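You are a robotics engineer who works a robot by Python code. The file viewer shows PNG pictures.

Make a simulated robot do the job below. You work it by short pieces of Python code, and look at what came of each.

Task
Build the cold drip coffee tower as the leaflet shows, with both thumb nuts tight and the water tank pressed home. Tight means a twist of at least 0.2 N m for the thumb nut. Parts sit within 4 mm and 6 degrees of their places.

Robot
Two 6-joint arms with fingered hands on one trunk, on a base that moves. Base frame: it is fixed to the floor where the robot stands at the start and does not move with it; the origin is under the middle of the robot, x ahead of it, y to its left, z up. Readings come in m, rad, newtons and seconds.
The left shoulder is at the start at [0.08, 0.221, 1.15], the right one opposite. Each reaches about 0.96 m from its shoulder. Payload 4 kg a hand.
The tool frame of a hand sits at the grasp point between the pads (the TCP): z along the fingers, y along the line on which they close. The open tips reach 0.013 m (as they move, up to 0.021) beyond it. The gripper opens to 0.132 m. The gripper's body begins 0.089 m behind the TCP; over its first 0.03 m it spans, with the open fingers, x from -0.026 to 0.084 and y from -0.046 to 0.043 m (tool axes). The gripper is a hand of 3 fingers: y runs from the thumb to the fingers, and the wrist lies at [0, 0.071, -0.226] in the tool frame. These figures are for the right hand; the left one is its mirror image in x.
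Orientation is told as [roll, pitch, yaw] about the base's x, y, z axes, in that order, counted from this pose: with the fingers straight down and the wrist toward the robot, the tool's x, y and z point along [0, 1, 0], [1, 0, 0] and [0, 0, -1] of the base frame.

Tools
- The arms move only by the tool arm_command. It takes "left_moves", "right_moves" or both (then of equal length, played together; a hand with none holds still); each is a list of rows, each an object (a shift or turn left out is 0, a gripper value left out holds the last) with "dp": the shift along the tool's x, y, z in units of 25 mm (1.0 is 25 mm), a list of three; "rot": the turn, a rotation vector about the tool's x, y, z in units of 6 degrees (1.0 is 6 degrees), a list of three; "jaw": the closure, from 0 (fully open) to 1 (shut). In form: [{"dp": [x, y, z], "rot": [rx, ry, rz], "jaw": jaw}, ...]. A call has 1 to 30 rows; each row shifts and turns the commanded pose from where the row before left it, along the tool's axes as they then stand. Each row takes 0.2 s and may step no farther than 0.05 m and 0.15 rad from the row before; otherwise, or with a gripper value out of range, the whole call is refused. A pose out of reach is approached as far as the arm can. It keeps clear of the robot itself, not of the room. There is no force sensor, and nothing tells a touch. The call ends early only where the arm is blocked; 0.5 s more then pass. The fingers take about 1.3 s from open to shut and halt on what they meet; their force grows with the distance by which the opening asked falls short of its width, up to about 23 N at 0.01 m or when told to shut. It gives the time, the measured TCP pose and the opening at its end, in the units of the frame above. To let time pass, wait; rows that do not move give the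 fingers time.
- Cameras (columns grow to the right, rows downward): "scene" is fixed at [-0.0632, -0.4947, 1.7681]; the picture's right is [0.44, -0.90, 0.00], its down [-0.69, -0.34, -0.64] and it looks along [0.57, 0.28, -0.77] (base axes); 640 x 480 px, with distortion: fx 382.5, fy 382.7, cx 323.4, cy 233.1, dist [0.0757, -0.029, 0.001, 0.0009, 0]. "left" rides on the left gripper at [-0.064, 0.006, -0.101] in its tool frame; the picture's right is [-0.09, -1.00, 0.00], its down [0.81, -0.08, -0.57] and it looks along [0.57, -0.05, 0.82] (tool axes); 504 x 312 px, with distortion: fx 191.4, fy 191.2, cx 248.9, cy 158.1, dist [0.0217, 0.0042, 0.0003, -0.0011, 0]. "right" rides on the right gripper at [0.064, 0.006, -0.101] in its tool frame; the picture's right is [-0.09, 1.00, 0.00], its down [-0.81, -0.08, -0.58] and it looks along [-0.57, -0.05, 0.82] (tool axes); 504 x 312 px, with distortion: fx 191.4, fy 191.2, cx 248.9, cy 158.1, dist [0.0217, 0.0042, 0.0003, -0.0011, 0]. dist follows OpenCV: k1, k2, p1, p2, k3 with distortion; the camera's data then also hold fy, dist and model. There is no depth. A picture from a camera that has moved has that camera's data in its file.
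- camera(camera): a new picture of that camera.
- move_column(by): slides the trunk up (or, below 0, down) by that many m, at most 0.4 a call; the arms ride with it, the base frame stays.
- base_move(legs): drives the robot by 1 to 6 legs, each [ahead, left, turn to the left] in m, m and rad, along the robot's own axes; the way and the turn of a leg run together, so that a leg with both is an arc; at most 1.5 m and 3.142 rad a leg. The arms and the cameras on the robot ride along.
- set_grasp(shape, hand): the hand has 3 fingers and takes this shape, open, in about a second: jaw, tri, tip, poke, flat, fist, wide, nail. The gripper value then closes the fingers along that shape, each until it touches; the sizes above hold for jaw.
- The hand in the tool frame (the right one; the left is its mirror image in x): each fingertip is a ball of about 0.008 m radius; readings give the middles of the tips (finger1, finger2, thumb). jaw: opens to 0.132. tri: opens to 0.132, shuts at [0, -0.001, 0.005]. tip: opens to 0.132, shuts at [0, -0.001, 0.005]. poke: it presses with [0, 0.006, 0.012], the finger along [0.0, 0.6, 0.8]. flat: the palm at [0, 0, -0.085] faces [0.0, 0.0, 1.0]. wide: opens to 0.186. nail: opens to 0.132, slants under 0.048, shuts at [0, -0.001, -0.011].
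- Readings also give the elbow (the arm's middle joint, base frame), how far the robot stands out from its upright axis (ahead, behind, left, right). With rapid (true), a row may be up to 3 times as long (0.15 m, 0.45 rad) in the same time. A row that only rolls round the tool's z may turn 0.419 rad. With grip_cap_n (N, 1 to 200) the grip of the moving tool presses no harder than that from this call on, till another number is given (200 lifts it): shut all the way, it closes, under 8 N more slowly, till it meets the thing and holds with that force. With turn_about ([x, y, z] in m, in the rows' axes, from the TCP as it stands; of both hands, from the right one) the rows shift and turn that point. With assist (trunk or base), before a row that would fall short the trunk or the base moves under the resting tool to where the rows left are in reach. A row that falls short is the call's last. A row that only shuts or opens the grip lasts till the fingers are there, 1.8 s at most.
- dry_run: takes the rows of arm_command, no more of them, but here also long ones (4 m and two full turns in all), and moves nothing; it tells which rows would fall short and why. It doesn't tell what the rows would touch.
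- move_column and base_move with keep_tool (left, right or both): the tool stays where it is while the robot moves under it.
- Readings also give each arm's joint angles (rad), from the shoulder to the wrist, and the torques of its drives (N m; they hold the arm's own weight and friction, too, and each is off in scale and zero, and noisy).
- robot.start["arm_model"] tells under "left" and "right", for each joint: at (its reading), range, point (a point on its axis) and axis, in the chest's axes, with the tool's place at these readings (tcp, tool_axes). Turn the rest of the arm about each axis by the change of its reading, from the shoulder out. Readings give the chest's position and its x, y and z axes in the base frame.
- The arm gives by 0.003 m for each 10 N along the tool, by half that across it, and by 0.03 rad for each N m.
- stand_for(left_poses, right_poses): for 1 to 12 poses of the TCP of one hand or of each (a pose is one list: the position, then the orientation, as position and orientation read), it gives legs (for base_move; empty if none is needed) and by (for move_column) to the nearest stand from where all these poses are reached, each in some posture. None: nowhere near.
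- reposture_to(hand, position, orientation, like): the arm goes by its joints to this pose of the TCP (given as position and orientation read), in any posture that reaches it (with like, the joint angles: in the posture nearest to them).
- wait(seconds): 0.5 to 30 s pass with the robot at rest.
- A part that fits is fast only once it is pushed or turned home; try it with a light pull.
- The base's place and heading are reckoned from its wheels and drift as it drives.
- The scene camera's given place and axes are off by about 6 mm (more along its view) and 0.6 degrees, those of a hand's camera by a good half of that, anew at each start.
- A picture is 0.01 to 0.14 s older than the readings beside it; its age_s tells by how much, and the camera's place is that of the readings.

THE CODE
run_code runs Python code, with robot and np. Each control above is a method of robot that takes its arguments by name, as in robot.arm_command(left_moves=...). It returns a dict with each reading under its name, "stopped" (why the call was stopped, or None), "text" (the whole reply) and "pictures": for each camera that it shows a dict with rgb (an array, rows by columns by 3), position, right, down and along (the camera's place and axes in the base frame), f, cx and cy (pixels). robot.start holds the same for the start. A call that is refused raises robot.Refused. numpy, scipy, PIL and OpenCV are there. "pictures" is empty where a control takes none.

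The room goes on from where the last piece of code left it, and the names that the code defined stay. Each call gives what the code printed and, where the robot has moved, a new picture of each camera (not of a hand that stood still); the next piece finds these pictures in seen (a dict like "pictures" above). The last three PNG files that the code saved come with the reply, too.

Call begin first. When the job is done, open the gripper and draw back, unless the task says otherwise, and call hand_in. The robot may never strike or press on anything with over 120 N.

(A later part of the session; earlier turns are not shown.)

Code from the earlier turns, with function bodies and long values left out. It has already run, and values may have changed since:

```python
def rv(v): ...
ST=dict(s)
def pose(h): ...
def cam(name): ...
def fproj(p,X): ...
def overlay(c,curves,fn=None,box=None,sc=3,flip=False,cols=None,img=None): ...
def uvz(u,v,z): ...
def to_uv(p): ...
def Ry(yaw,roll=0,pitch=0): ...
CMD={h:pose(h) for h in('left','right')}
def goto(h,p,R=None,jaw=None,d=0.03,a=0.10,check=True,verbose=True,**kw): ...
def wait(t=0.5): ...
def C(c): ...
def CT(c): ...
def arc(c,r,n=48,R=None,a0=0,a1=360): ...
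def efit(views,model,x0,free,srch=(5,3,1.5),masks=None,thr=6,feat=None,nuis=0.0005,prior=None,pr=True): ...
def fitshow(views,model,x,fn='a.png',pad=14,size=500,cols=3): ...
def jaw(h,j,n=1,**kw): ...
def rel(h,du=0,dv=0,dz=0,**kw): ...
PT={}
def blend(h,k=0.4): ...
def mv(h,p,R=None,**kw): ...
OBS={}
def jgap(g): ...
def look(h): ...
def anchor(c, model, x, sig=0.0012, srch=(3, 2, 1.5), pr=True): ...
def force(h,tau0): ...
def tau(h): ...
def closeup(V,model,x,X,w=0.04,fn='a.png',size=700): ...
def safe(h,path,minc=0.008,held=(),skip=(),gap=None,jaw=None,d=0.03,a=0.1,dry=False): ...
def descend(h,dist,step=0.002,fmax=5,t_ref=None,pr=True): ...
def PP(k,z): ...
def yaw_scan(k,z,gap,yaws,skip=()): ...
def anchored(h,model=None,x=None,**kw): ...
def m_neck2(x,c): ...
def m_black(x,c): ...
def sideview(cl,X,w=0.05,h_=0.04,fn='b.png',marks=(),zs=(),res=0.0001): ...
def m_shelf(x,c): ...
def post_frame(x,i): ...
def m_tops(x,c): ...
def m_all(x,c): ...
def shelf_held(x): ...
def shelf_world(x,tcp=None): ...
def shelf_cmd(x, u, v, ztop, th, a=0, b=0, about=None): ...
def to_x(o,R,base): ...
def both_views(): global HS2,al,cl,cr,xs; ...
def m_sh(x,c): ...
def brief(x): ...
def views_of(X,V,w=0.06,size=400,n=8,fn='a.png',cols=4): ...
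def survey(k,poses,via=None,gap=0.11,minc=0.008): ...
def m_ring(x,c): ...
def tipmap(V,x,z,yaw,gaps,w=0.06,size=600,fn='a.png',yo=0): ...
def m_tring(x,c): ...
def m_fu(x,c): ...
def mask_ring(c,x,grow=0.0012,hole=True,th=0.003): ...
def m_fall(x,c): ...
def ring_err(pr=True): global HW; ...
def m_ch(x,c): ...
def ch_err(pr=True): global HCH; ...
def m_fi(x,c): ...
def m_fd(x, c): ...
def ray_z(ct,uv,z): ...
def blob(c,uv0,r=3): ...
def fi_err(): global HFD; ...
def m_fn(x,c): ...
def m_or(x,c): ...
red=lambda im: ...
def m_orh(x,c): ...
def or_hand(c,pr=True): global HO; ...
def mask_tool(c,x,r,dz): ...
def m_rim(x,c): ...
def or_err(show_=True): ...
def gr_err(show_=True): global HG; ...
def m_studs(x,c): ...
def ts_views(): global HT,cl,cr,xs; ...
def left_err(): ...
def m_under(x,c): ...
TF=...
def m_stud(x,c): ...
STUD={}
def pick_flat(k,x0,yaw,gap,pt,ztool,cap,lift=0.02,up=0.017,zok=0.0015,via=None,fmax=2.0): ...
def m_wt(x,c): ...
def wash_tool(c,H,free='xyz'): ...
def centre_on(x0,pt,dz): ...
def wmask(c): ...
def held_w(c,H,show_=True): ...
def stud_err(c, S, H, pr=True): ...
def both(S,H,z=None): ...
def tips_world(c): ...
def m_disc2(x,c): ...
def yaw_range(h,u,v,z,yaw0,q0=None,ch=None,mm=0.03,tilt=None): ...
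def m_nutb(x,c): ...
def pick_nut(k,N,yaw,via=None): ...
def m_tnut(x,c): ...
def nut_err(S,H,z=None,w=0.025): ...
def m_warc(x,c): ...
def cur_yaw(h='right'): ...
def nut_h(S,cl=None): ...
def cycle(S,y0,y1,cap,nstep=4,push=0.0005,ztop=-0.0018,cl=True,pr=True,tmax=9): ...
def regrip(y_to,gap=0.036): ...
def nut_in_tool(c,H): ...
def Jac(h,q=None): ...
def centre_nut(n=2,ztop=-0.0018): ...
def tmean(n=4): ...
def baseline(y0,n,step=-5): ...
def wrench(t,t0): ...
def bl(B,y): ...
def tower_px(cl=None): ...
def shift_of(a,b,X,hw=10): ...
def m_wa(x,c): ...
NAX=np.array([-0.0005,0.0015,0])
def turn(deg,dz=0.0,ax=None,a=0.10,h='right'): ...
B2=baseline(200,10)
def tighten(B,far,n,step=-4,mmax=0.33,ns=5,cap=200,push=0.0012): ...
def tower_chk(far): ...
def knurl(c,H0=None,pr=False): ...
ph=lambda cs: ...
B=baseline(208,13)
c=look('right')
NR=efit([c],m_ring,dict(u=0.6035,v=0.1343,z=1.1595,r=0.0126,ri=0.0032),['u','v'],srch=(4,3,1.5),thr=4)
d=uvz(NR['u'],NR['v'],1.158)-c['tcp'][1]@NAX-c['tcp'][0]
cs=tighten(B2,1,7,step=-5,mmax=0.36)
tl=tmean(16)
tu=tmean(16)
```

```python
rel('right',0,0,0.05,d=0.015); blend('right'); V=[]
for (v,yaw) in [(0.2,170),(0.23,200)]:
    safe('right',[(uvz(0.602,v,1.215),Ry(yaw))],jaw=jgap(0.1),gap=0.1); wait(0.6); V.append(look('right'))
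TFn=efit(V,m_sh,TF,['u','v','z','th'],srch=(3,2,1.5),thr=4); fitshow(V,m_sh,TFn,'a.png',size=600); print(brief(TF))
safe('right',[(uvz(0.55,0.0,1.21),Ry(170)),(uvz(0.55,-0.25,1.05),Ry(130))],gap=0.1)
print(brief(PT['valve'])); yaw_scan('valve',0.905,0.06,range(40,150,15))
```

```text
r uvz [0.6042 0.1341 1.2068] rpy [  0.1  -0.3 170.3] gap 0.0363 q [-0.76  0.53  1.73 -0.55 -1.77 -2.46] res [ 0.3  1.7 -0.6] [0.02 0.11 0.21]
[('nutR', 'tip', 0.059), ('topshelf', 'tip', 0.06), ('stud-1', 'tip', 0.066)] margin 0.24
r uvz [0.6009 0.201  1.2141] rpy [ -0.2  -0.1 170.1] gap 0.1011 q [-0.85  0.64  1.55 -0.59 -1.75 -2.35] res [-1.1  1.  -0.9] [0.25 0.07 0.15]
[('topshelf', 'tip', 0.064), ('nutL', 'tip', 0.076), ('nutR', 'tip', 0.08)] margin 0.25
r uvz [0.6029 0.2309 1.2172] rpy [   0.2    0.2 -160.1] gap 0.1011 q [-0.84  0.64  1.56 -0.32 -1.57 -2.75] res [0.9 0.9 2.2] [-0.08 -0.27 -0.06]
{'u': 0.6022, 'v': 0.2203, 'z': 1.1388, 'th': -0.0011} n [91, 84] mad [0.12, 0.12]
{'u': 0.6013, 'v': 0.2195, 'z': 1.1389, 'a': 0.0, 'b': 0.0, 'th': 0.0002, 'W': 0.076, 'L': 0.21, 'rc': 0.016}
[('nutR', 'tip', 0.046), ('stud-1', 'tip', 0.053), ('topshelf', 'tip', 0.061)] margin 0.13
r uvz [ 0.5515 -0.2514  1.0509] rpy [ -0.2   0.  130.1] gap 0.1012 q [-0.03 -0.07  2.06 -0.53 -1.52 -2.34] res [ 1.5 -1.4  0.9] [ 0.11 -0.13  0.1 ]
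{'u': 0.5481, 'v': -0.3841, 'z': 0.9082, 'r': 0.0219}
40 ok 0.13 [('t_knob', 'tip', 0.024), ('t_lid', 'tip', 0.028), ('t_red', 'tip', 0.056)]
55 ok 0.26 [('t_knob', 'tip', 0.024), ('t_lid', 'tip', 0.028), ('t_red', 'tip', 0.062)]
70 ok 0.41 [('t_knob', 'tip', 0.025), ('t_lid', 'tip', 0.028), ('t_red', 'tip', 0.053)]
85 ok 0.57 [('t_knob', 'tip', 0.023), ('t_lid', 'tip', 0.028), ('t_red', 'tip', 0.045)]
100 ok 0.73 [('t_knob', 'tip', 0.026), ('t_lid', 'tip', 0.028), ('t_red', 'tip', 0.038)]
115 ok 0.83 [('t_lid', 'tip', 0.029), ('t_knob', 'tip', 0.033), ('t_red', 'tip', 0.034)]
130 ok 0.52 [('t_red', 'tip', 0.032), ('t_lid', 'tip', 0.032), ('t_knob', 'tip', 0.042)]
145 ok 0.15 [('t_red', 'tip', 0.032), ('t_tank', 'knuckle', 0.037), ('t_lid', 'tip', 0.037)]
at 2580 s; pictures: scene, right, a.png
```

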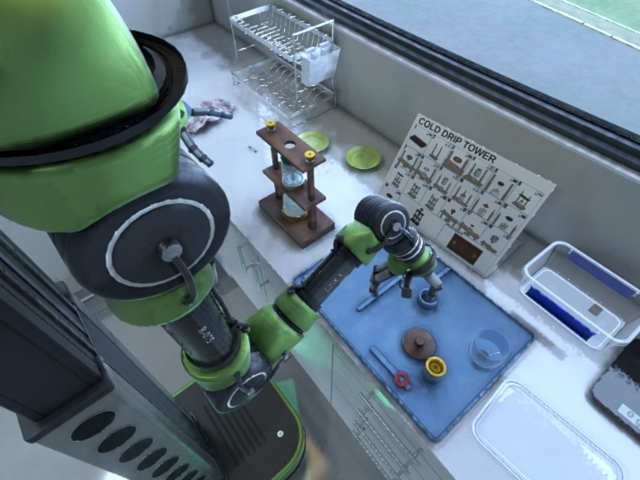

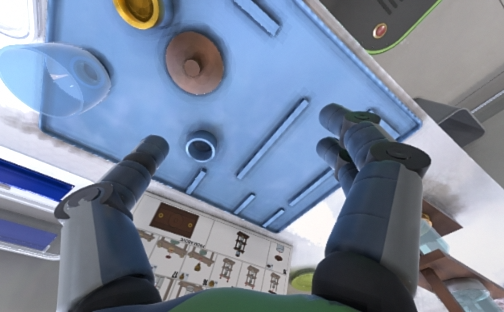

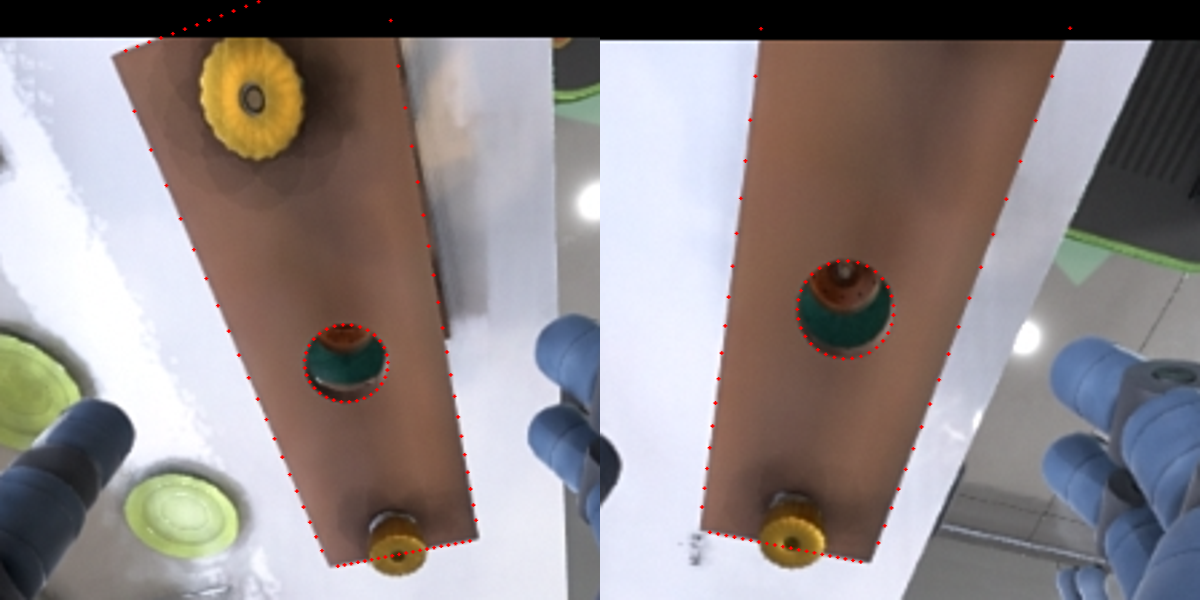

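```python
TF.update(u=0.6019,v=0.2199,th=-0.001)
V=survey('valve',[(0,0,0.945,120),(0,0,0.945,70),(-0.06,0.0,0.925,90)],gap=0.1,minc=0.004)
VL=efit(V,m_ring,dict(u=0.5481,v=-0.3841,z=0.9082,r=0.0219,ri=0.017),['u','v','z','r','ri'],srch=(4,2,1.5),thr=4)
closeup(V,m_ring,VL,uvz(VL['u'],VL['v'],0.895),0.045,'a.png',620)
```

```text
[('t_valve', 'tip', 0.04), ('t_tank', 'tip', 0.053), ('t_knob', 'tip', 0.064)] margin 0.54
r uvz [ 0.5487 -0.3841  0.9429] rpy [  0.1  -0.1 120. ] gap 0.1012 q [ 0.32 -0.04  1.72 -0.49 -1.16 -2.33] res [ 0.5  0.1 -2.1] [ 0.07  0.11 -0.05]
[('t_valve', 'tip', 0.039), ('t_knob', 'tip', 0.051), ('t_tank', 'tip', 0.059)] margin 0.32
r uvz [ 0.5497 -0.3851  0.9451] rpy [-0.1 -0.1 70.1] gap 0.1012 q [ 0.27  0.1   1.56 -0.7  -1.69 -1.56] res [ 1.6 -1.   0.1] [ 0.01 -0.13  0.11]
[('t_valve', 'tip', 0.032), ('t_knob', 'tip', 0.048), ('t_red', 'tip', 0.048)] margin 0.4
r uvz [ 0.4865 -0.3831  0.9256] rpy [-0.1 -0.1 90. ] gap 0.1012 q [ 0.32 -0.12  1.74 -0.67 -1.41 -1.85] res [-1.7  1.1  0.6] [ 0.06 -0.06  0.05]
{'u': 0.5491, 'v': -0.3842, 'z': 0.9066, 'r': 0.0221, 'ri': 0.0167} n [84, 84, 84] mad [0.12, 0.12, 0.13]
at 2587 s; pictures: scene, right, a.png
```

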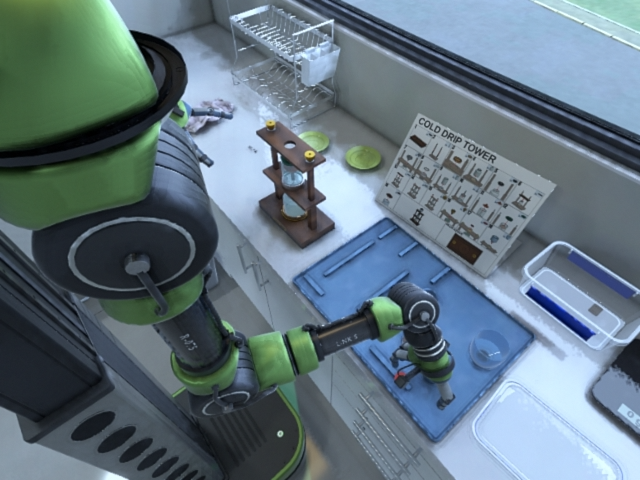

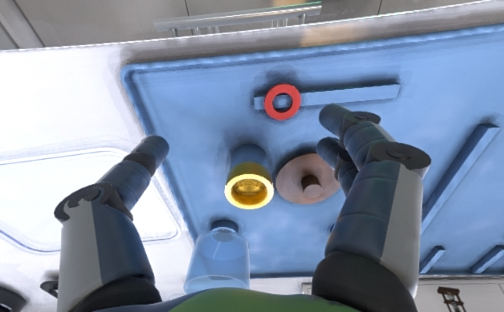

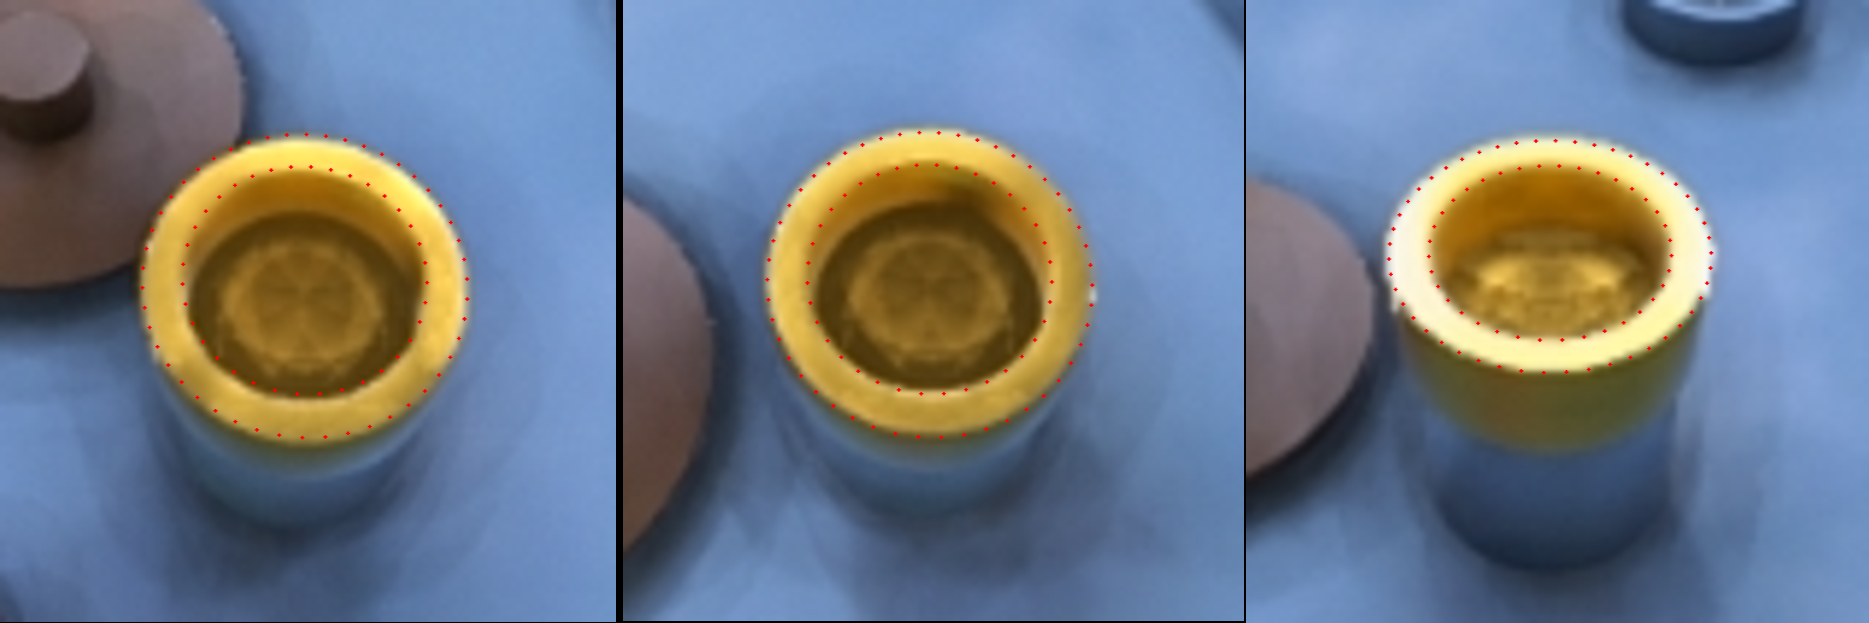

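```python
def m_valve(x,c):
    o=uvz(x['u'],x['v'],x['z']); return [arc(o,x['r'],36),arc(o-[0,0,x['h']],x['r'],36),arc(o-[0,0,x['d']],x['ri'],36),arc(uvz(x['u'],x['v'],0.854),x['r'],36)]
VL.update(h=0.017,d=0.012)
closeup([V[0],V[2]],m_valve,VL,uvz(VL['u'],VL['v'],0.89),0.04,'a.png',800)
```

```text
at 2587 s; pictures: a.png
```

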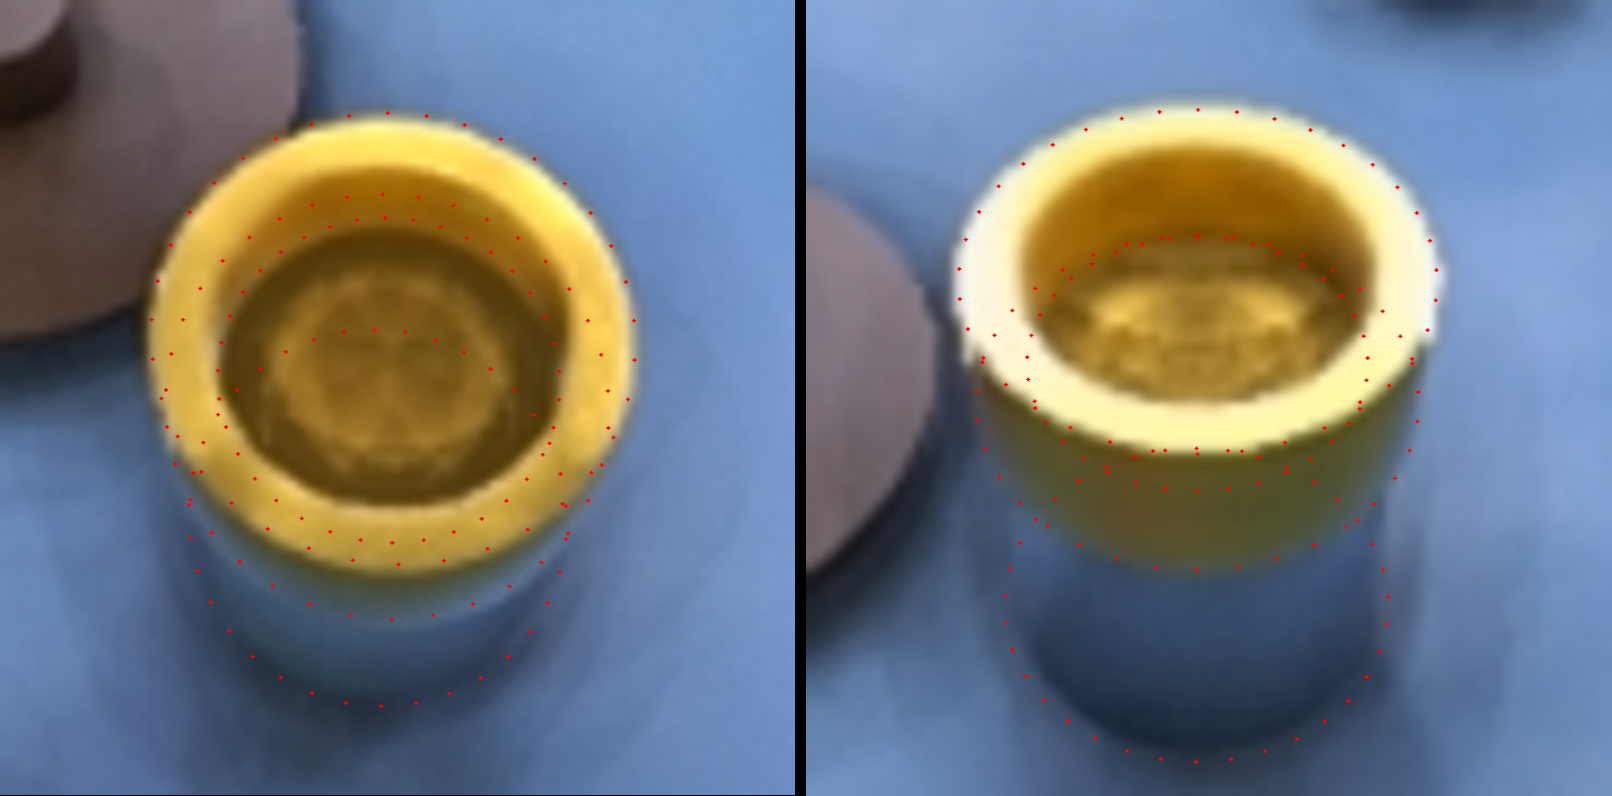

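```python
PT['valve'].update(u=VL['u'],v=VL['v'],z=0.907); VL['z']=0.907
R=Ry(115); pt=np.array([0,0.0012,0]); zt=0.907-0.0005
safe('right',[(uvz(0.49,-0.384,0.95),Ry(100)),(PP('valve',zt+0.045)-R@pt,R)],jaw=jgap(0.06),gap=0.06,minc=0.004,d=0.025); jaw('right',jgap(0.06),1)
safe('right',[(PP('valve',zt+0.02)-R@pt,R)],minc=0.002,skip=('t_valve',),d=0.015); wait(0.6)
centre_on(VL,pt,-0.006); centre_on(VL,pt,-0.006); t0=tau('right')
ok=descend('right',pose('right')[0][2]-zt,0.003,3,t0); c1=look('right')
HV0=wash_tool(c1,dict(x=0,y=0.001,z=-0.0005,r=VL['r'],ri=VL['ri'],a=0,b=0))
```

```text
[('t_valve', 'tip', 0.032), ('t_red', 'tip', 0.06), ('t_tank', 'dip', 0.066)] margin 0.62
r uvz [ 0.5504 -0.3858  0.9518] rpy [  0.2  -0.1 115. ] gap 0.0593 q [ 0.31 -0.03  1.72 -0.53 -1.23 -2.26] res [ 0.8 -0.5  0.3] [-0.04  0.23 -0.03]
gap 0.0597 [[0.0119, 0.0383, 0.0047], [-0.012, 0.0389, 0.0043], [-0.0004, -0.0392, 0.0045]]
[('t_knob', 'tip', 0.046), ('t_lid', 'tip', 0.05), ('t_red', 'tip', 0.054)] margin 0.77
r uvz [ 0.5508 -0.3846  0.9255] rpy [  0.2  -0.1 115. ] gap 0.0597 q [ 0.31 -0.03  1.65 -0.55 -1.17 -2.21] res [ 1.1  0.6 -1. ] [-0.04  0.23 -0.03]
{'u': 0.5491, 'v': -0.3836, 'z': 0.9065} n [84] mad [0.13]
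[-0.9458 -0.4692  0.    ]
{'u': 0.5486, 'v': -0.3842, 'z': 0.9065} n [84] mad [0.12]
[0.0527 0.7912 0.    ]
down 3.0 z 0.9104 F [0.1 0.3 0. ] res [-0.4 -0.9 -0.7]
down 6.0 z 0.9085 F [-0.   0.4  0.2] res [-0.3 -0.5  0.4]
down 7.5 z 0.9084 F [0.2 0.1 0.7] res [-0.6 -0.8  1.8]
{'x': 0.0004, 'y': 0.0009, 'z': -0.0002} n [84] mad [0.14]
at 2597 s; pictures: scene, right, c.png
```

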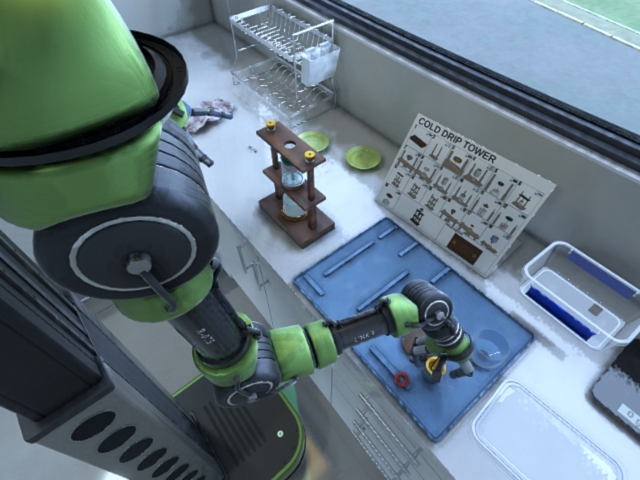

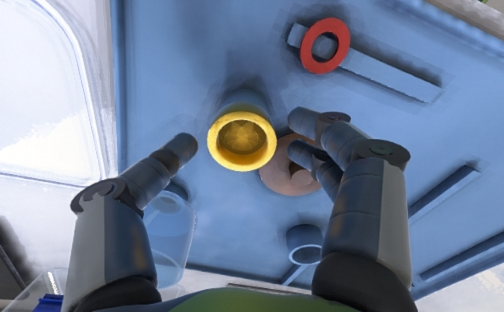

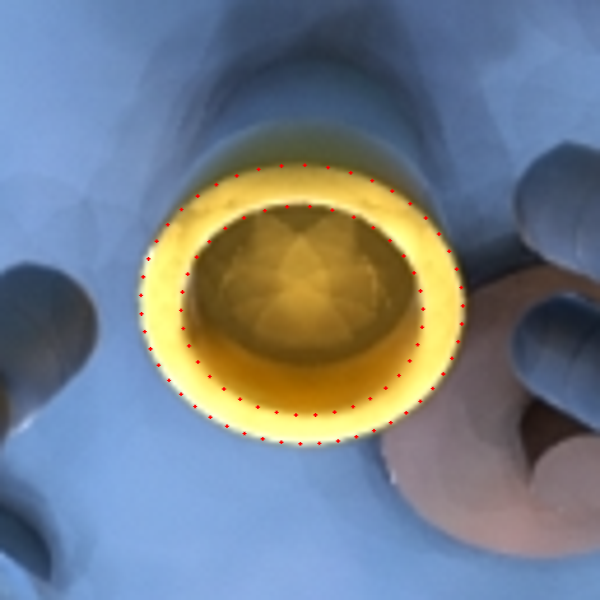

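```python
rel('right',0,0,-0.0008,verbose=False)
jaw('right',1.0,3,grip_cap_n=9); wait(0.5); c2=look('right'); t0=tau('right')
for i in range(3):
    rel('right',0,0,0.006,d=0.004,verbose=False); wait(0.5); print(force('right',t0),ST['right_fingertips'])
rel('right',0,0,0.05,d=0.008); wait(0.6); c3=look('right')
ct=CT(c3); ct['mask']=None; HV=efit([ct],m_tring,HV0,list('xyzab'),srch=(3,2,1.5),thr=4); fitshow([ct],m_tring,HV,'c.png',pad=30,size=700)
s=C(cam('scene')); X=c3['tcp'][0]-[0,0,0.03]; uv,z=fproj(s,X); overlay(s,[],'b.png',(uv[0]-40,uv[1]-40,uv[0]+40,uv[1]+40),9);
```

```text
gap 0.0381 [[0.0117, 0.0259, 0.0045], [-0.0116, 0.0265, 0.0047], [0.0, -0.0264, 0.0043]]
[-0.1 -0.1  0.2] [[0.0117, 0.0259, 0.0045], [-0.0116, 0.0265, 0.0047], [0.0, -0.0264, 0.0043]]
[-0.1  0.2 -0. ] [[0.0117, 0.0259, 0.0045], [-0.0116, 0.0265, 0.0047], [0.0, -0.0264, 0.0043]]
[-0.2 -0.   0.2] [[0.0117, 0.0259, 0.0045], [-0.0116, 0.0265, 0.0047], [0.0, -0.0264, 0.0043]]
r uvz [ 0.5483 -0.3843  0.9719] rpy [  0.1  -0.1 115. ] gap 0.0381 q [ 0.31 -0.03  1.79 -0.52 -1.28 -2.29] res [-1.1  0.4 -1.9] [ 0.02  0.04 -0.02]
{'x': -0.0004, 'y': 0.0019, 'z': -0.0008, 'a': 0.0107, 'b': -0.008} n [84] mad [0.13]
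at 2606 s; pictures: scene, right, c.png, b.png
```

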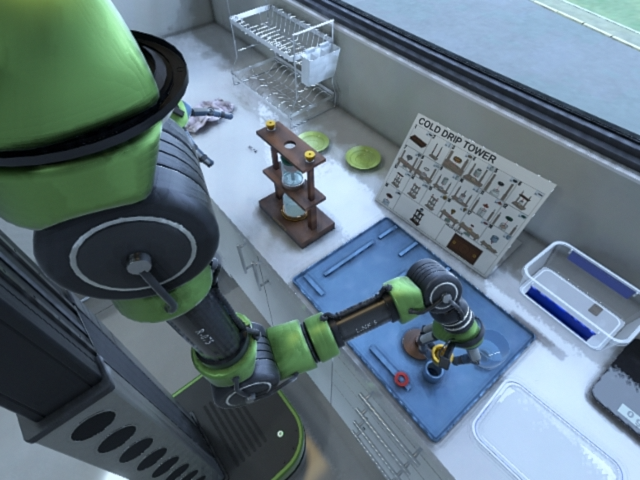

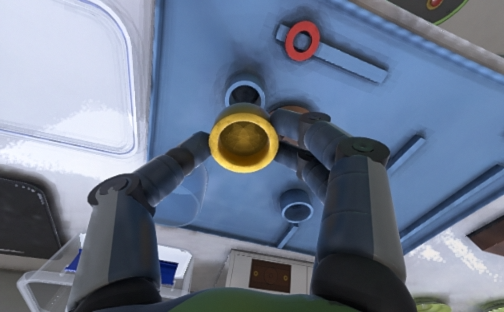

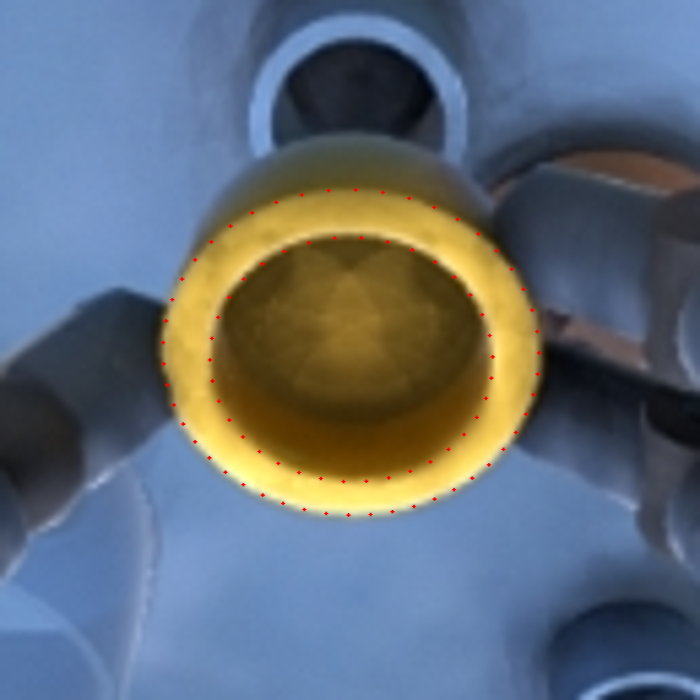

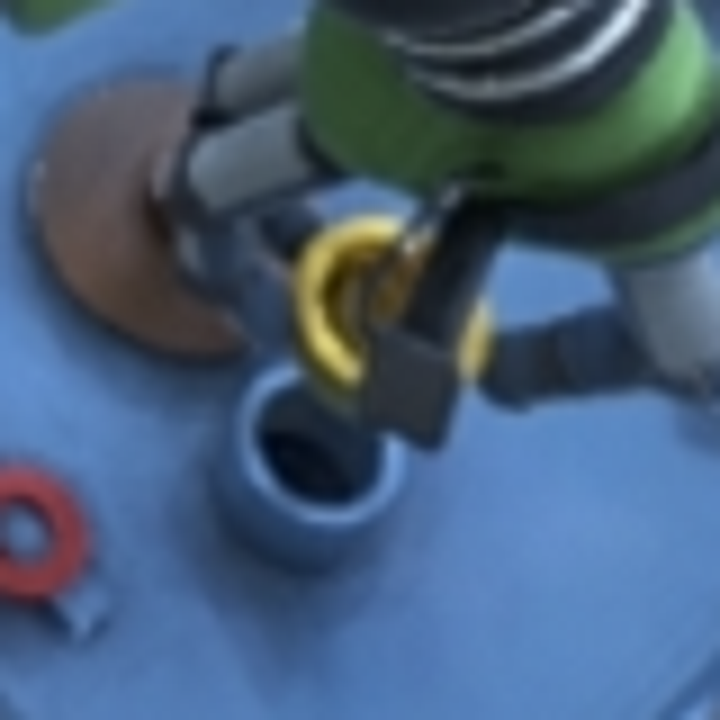

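```python
OBS['holderV']=(uvz(0.549,-0.384,0.86),uvz(0.549,-0.384,0.872),0.022); OBS.pop('t_valve',None)
heldV=[((0,0.002,0.008),0.023),((0,0.002,0.025),0.017),((0,0.002,0.045),0.010)]
safe('right',[(uvz(0.55,-0.36,1.03),Ry(125)),(uvz(0.55,-0.15,1.12),Ry(165)),(uvz(0.525,0.03,1.207),Ry(180)),(uvz(0.525,0.2,1.207),Ry(180)),(uvz(0.603,0.22,1.207),Ry(178))],d=0.025,gap=0.04,held=heldV,minc=0.004)
def bore_err(H,L,T,model=m_sh,X=None,z=1.17,w=0.04,marks=(0.016,0.022),anc=True):
    wait(0.6); c=look('right'); cl=look('left'); a=anchor(c,m_sh,TF) if anc else c; o=a['position']-c['position']; p=c['tcp'][0]+o; R=c['tcp'][1]
    Rn=rv([H['a'],H['b'],0]); wb=p+R@(np.array([H['x'],H['y'],H['z']])+Rn[:,2]*L); e=to_uv(uvz(T['u'],T['v'],T['z'])-wb)*1e3
    print('target - point',e.round(1))
    sideview(cl,uvz(T['u'],T['v'],z),w,w,'b.png',marks=marks,res=w/400)
    return c,cl,a,e
c,cl,a,e=bore_err(HV,0.0175,TF,z=1.17,w=0.045)
overlay(a,[l[0] for l in m_sh(TF,a)],'a.png',(150,40,340,230),5);
```

```text
[('topshelf', 'held', 0.013), ('holderV', 'held', 0.044), ('nutR', 'tip', 0.051)] margin 0.16
r uvz [0.6018 0.2177 1.2089] rpy [ -0.1  -0.2 178.3] gap 0.0384 q [-0.86  0.65  1.52 -0.52 -1.67 -2.44] res [-1.2 -2.3  1.9] [0.06 0.17 0.28]
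anchor right [-0.8 -0.1 -0.1]
target - point [  0.8   0.9 -53.4]
picture right = [-0.8204 -0.5718  0.    ]
at 2615 s; pictures: scene, right, b.png, a.png
```

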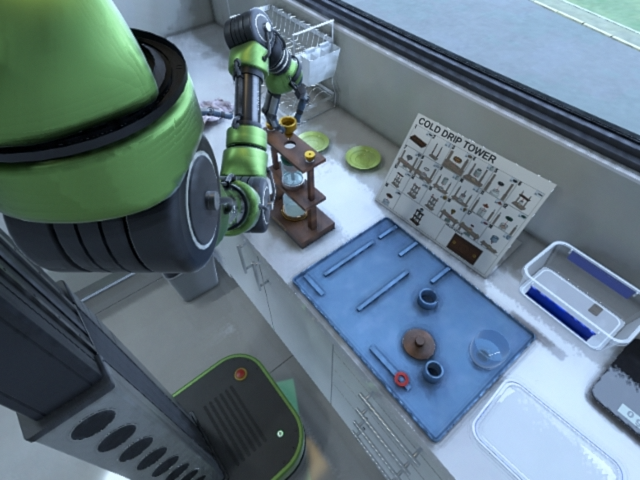

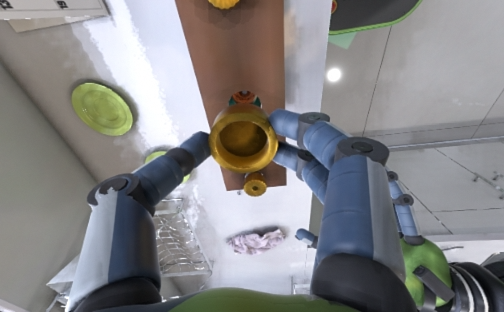

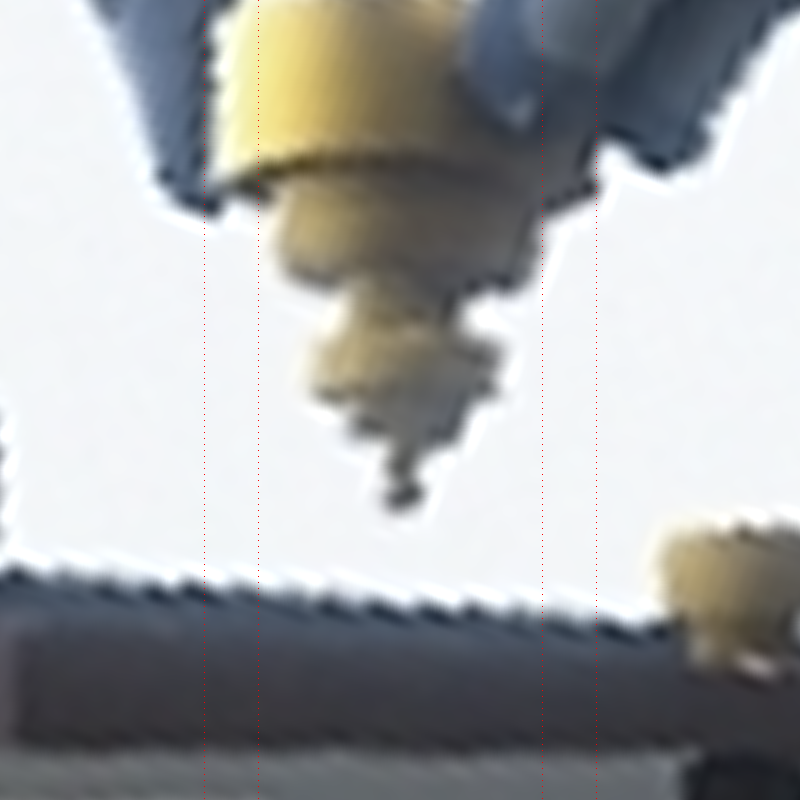

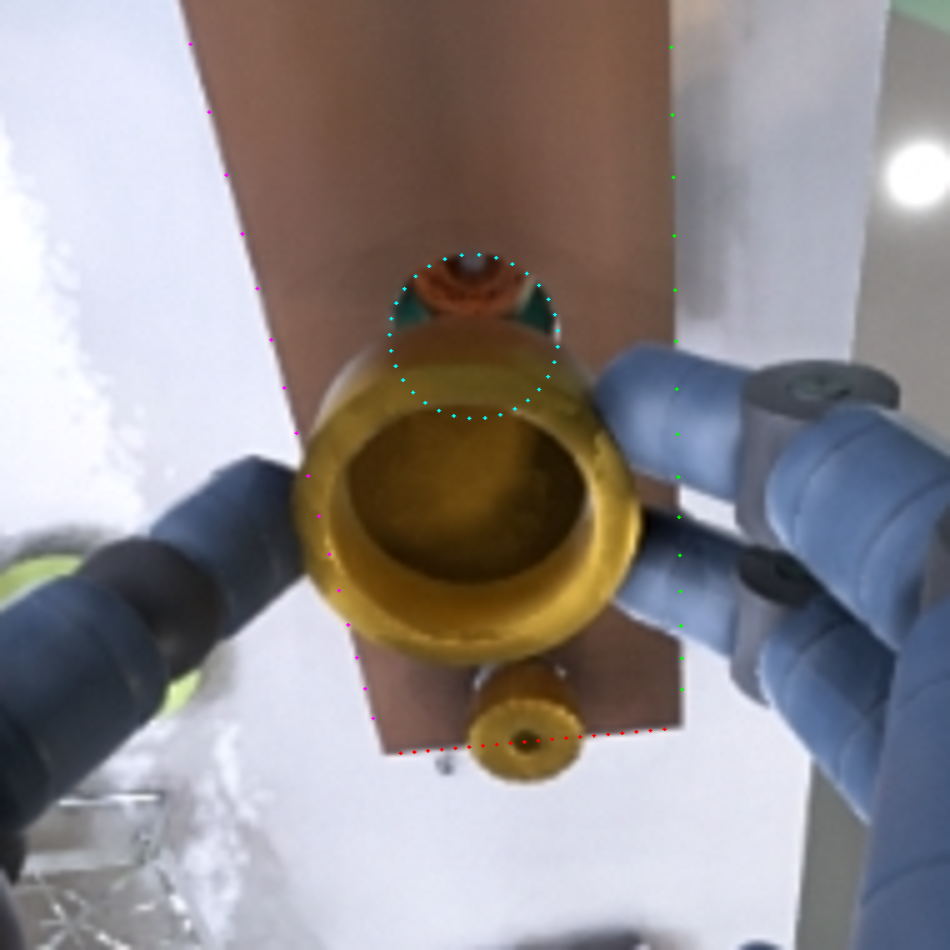

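```python
rel('right',0.0008,0.0009,-0.040,d=0.006,verbose=False); c,cl,a,e=bore_err(HV,0.0175,TF,z=1.15,w=0.035)
overlay(a,[l[0] for l in m_sh(TF,a)],'a.png',(150,40,340,230),5);
```

```text
anchor right [-0.5  0.5 -0.3]
target - point [ -0.5  -0.2 -13.1]
picture right = [-0.8201 -0.5722  0.    ]
at 2617 s; pictures: scene, right, b.png, a.png
```

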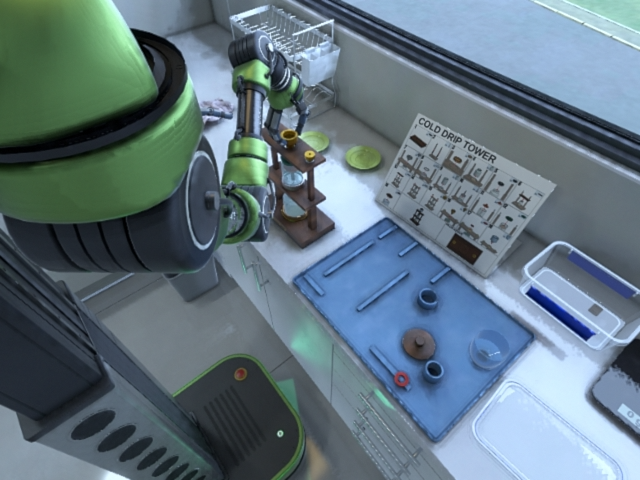

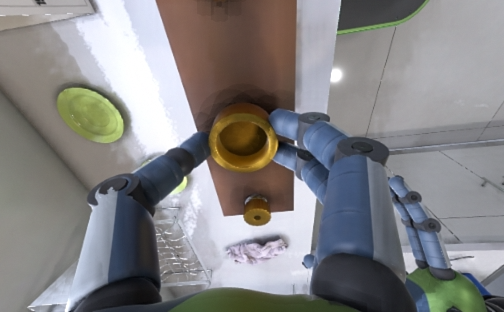

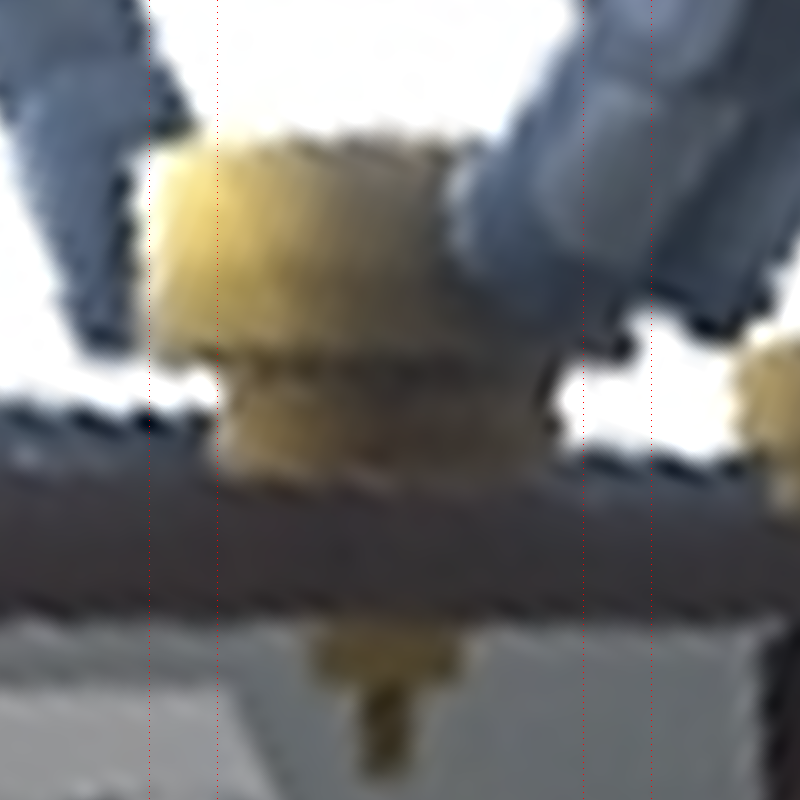

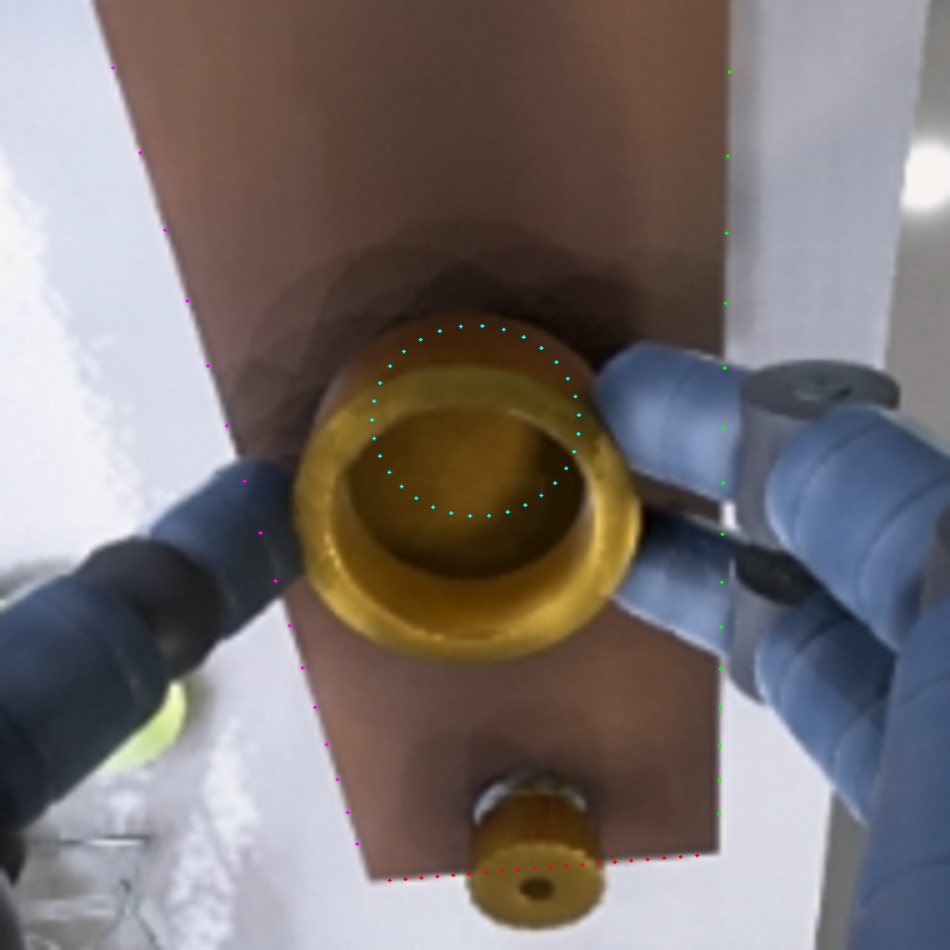

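```python
t0=tau('right'); rel('right',-0.0004,-0.0002,0,verbose=False); ok=descend('right',0.016,0.0016,3.2,t0); c,cl,a,e=bore_err(HV,0.0175,TF,z=1.14,w=0.035); print(ST['right_fingertips'])
```

```text
down 1.6 z 1.1667 F [-0.1  0.  -0.6] res [-0.8  0.3  0.5]
down 3.2 z 1.1654 F [ 0.2  0.2 -0. ] res [-0.1 -0.3  0.8]
down 4.8 z 1.1625 F [-0.  -0.2 -0.3] res [ 0.1 -0.4 -0.5]
down 6.4 z 1.1614 F [0.2 0.1 0.5] res [-1.1  0.3  0. ]
down 8.0 z 1.1604 F [ 0.6  0.1 -0.4] res [-0.3  0.2  0.6]
down 9.6 z 1.1583 F [-0.2 -0.1  0. ] res [0.7 1.  0.1]
down 11.2 z 1.1576 F [ 0.1  0.1 -0.9] res [-0.4 -0.1  1. ]
down 12.8 z 1.1573 F [ 0.6 -0.2 -4.2] res [0.3 0.6 2.3]
anchor right [-0.1  0.7  0.1]
target - point [ 0.5  0.1 -2.2]
picture right = [-0.8199 -0.5725  0.    ]
[[0.0119, 0.0226, 0.0051], [-0.0116, 0.0229, 0.0052], [0.0004, -0.0237, 0.0035]]
at 2628 s; pictures: scene, right, b.png
```

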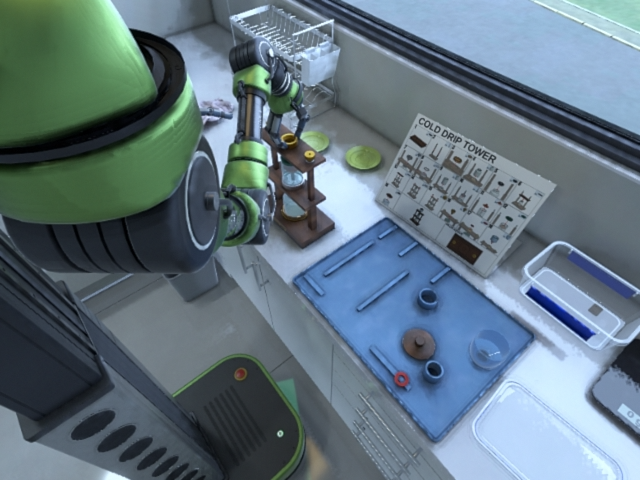

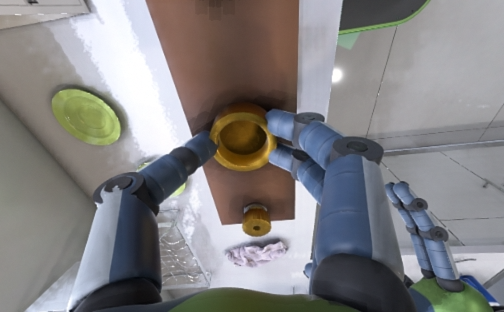

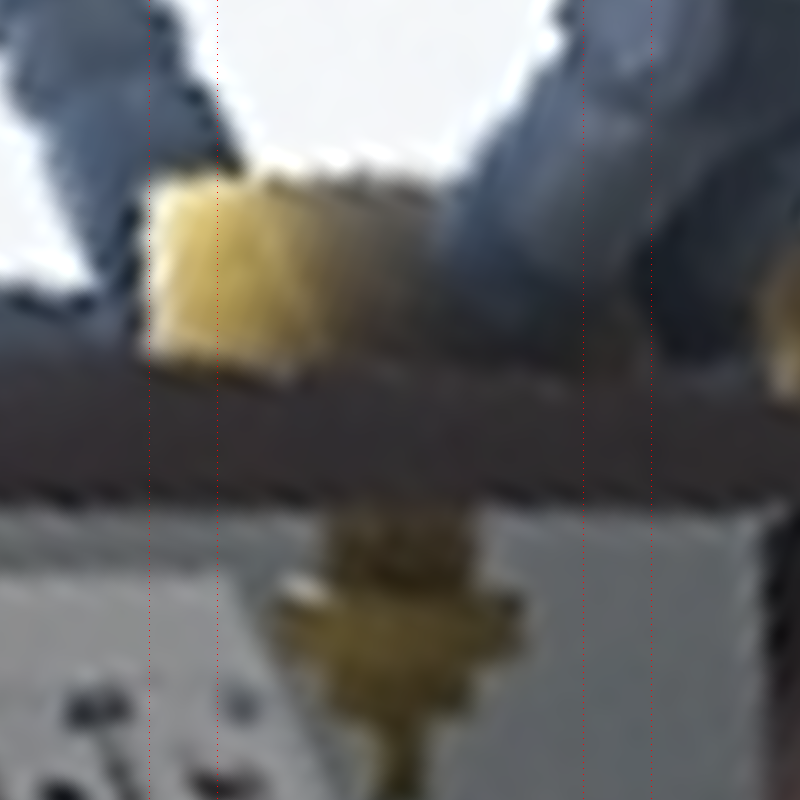

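```python
jaw('right',jgap(0.065),2); rel('right',0,0,0.03,d=0.01); blend('right'); wait(0.6); V=[anchored('right',m_sh,TF)]; cl=look('left')
sideview(cl,uvz(TF['u'],TF['v'],1.13),0.04,0.04,'b.png',marks=(0.016,0.022),res=0.04/400)
mv('right',CMD['right'][0],Ry(150)); wait(0.6); V.append(anchored('right',m_sh,TF))
VS=efit(V,m_ring,dict(u=TF['u'],v=TF['v'],z=1.156,r=0.0221,ri=0.0167,a=0,b=0),list('uvzab'),srch=(4,2,1.5),thr=4); fitshow(V,m_ring,VS,'a.png',pad=30,size=600)
```

```text
gap 0.0639 [[0.0112, 0.04, 0.0052], [-0.0125, 0.0397, 0.0058], [-0.0001, -0.0409, 0.0039]]
r uvz [0.6021 0.2193 1.1852] rpy [ -0.2  -0.1 178.3] gap 0.0639 q [-0.86  0.62  1.49 -0.52 -1.62 -2.41] res [-0.9 -0.5  0.2] [ 0.15 -0.02  0.17]
anchor right [-0.4 -0.3 -0.2]
picture right = [-0.8201 -0.5723  0.    ]
r uvz [0.6026 0.2199 1.1872] rpy [ -0.1   0.1 149.8] gap 0.0639 q [-0.89  0.71  1.34 -0.72 -1.84 -2.  ] res [-0.   0.3  2.1] [ 0.07 -0.11 -0.19]
anchor right [-0.2 -0.  -0.2]
{'u': 0.6021, 'v': 0.2203, 'z': 1.1567, 'a': -0.0052, 'b': -0.0034} n [84, 84] mad [0.24, 0.12]
at 2633 s; pictures: scene, right, b.png, a.png
```

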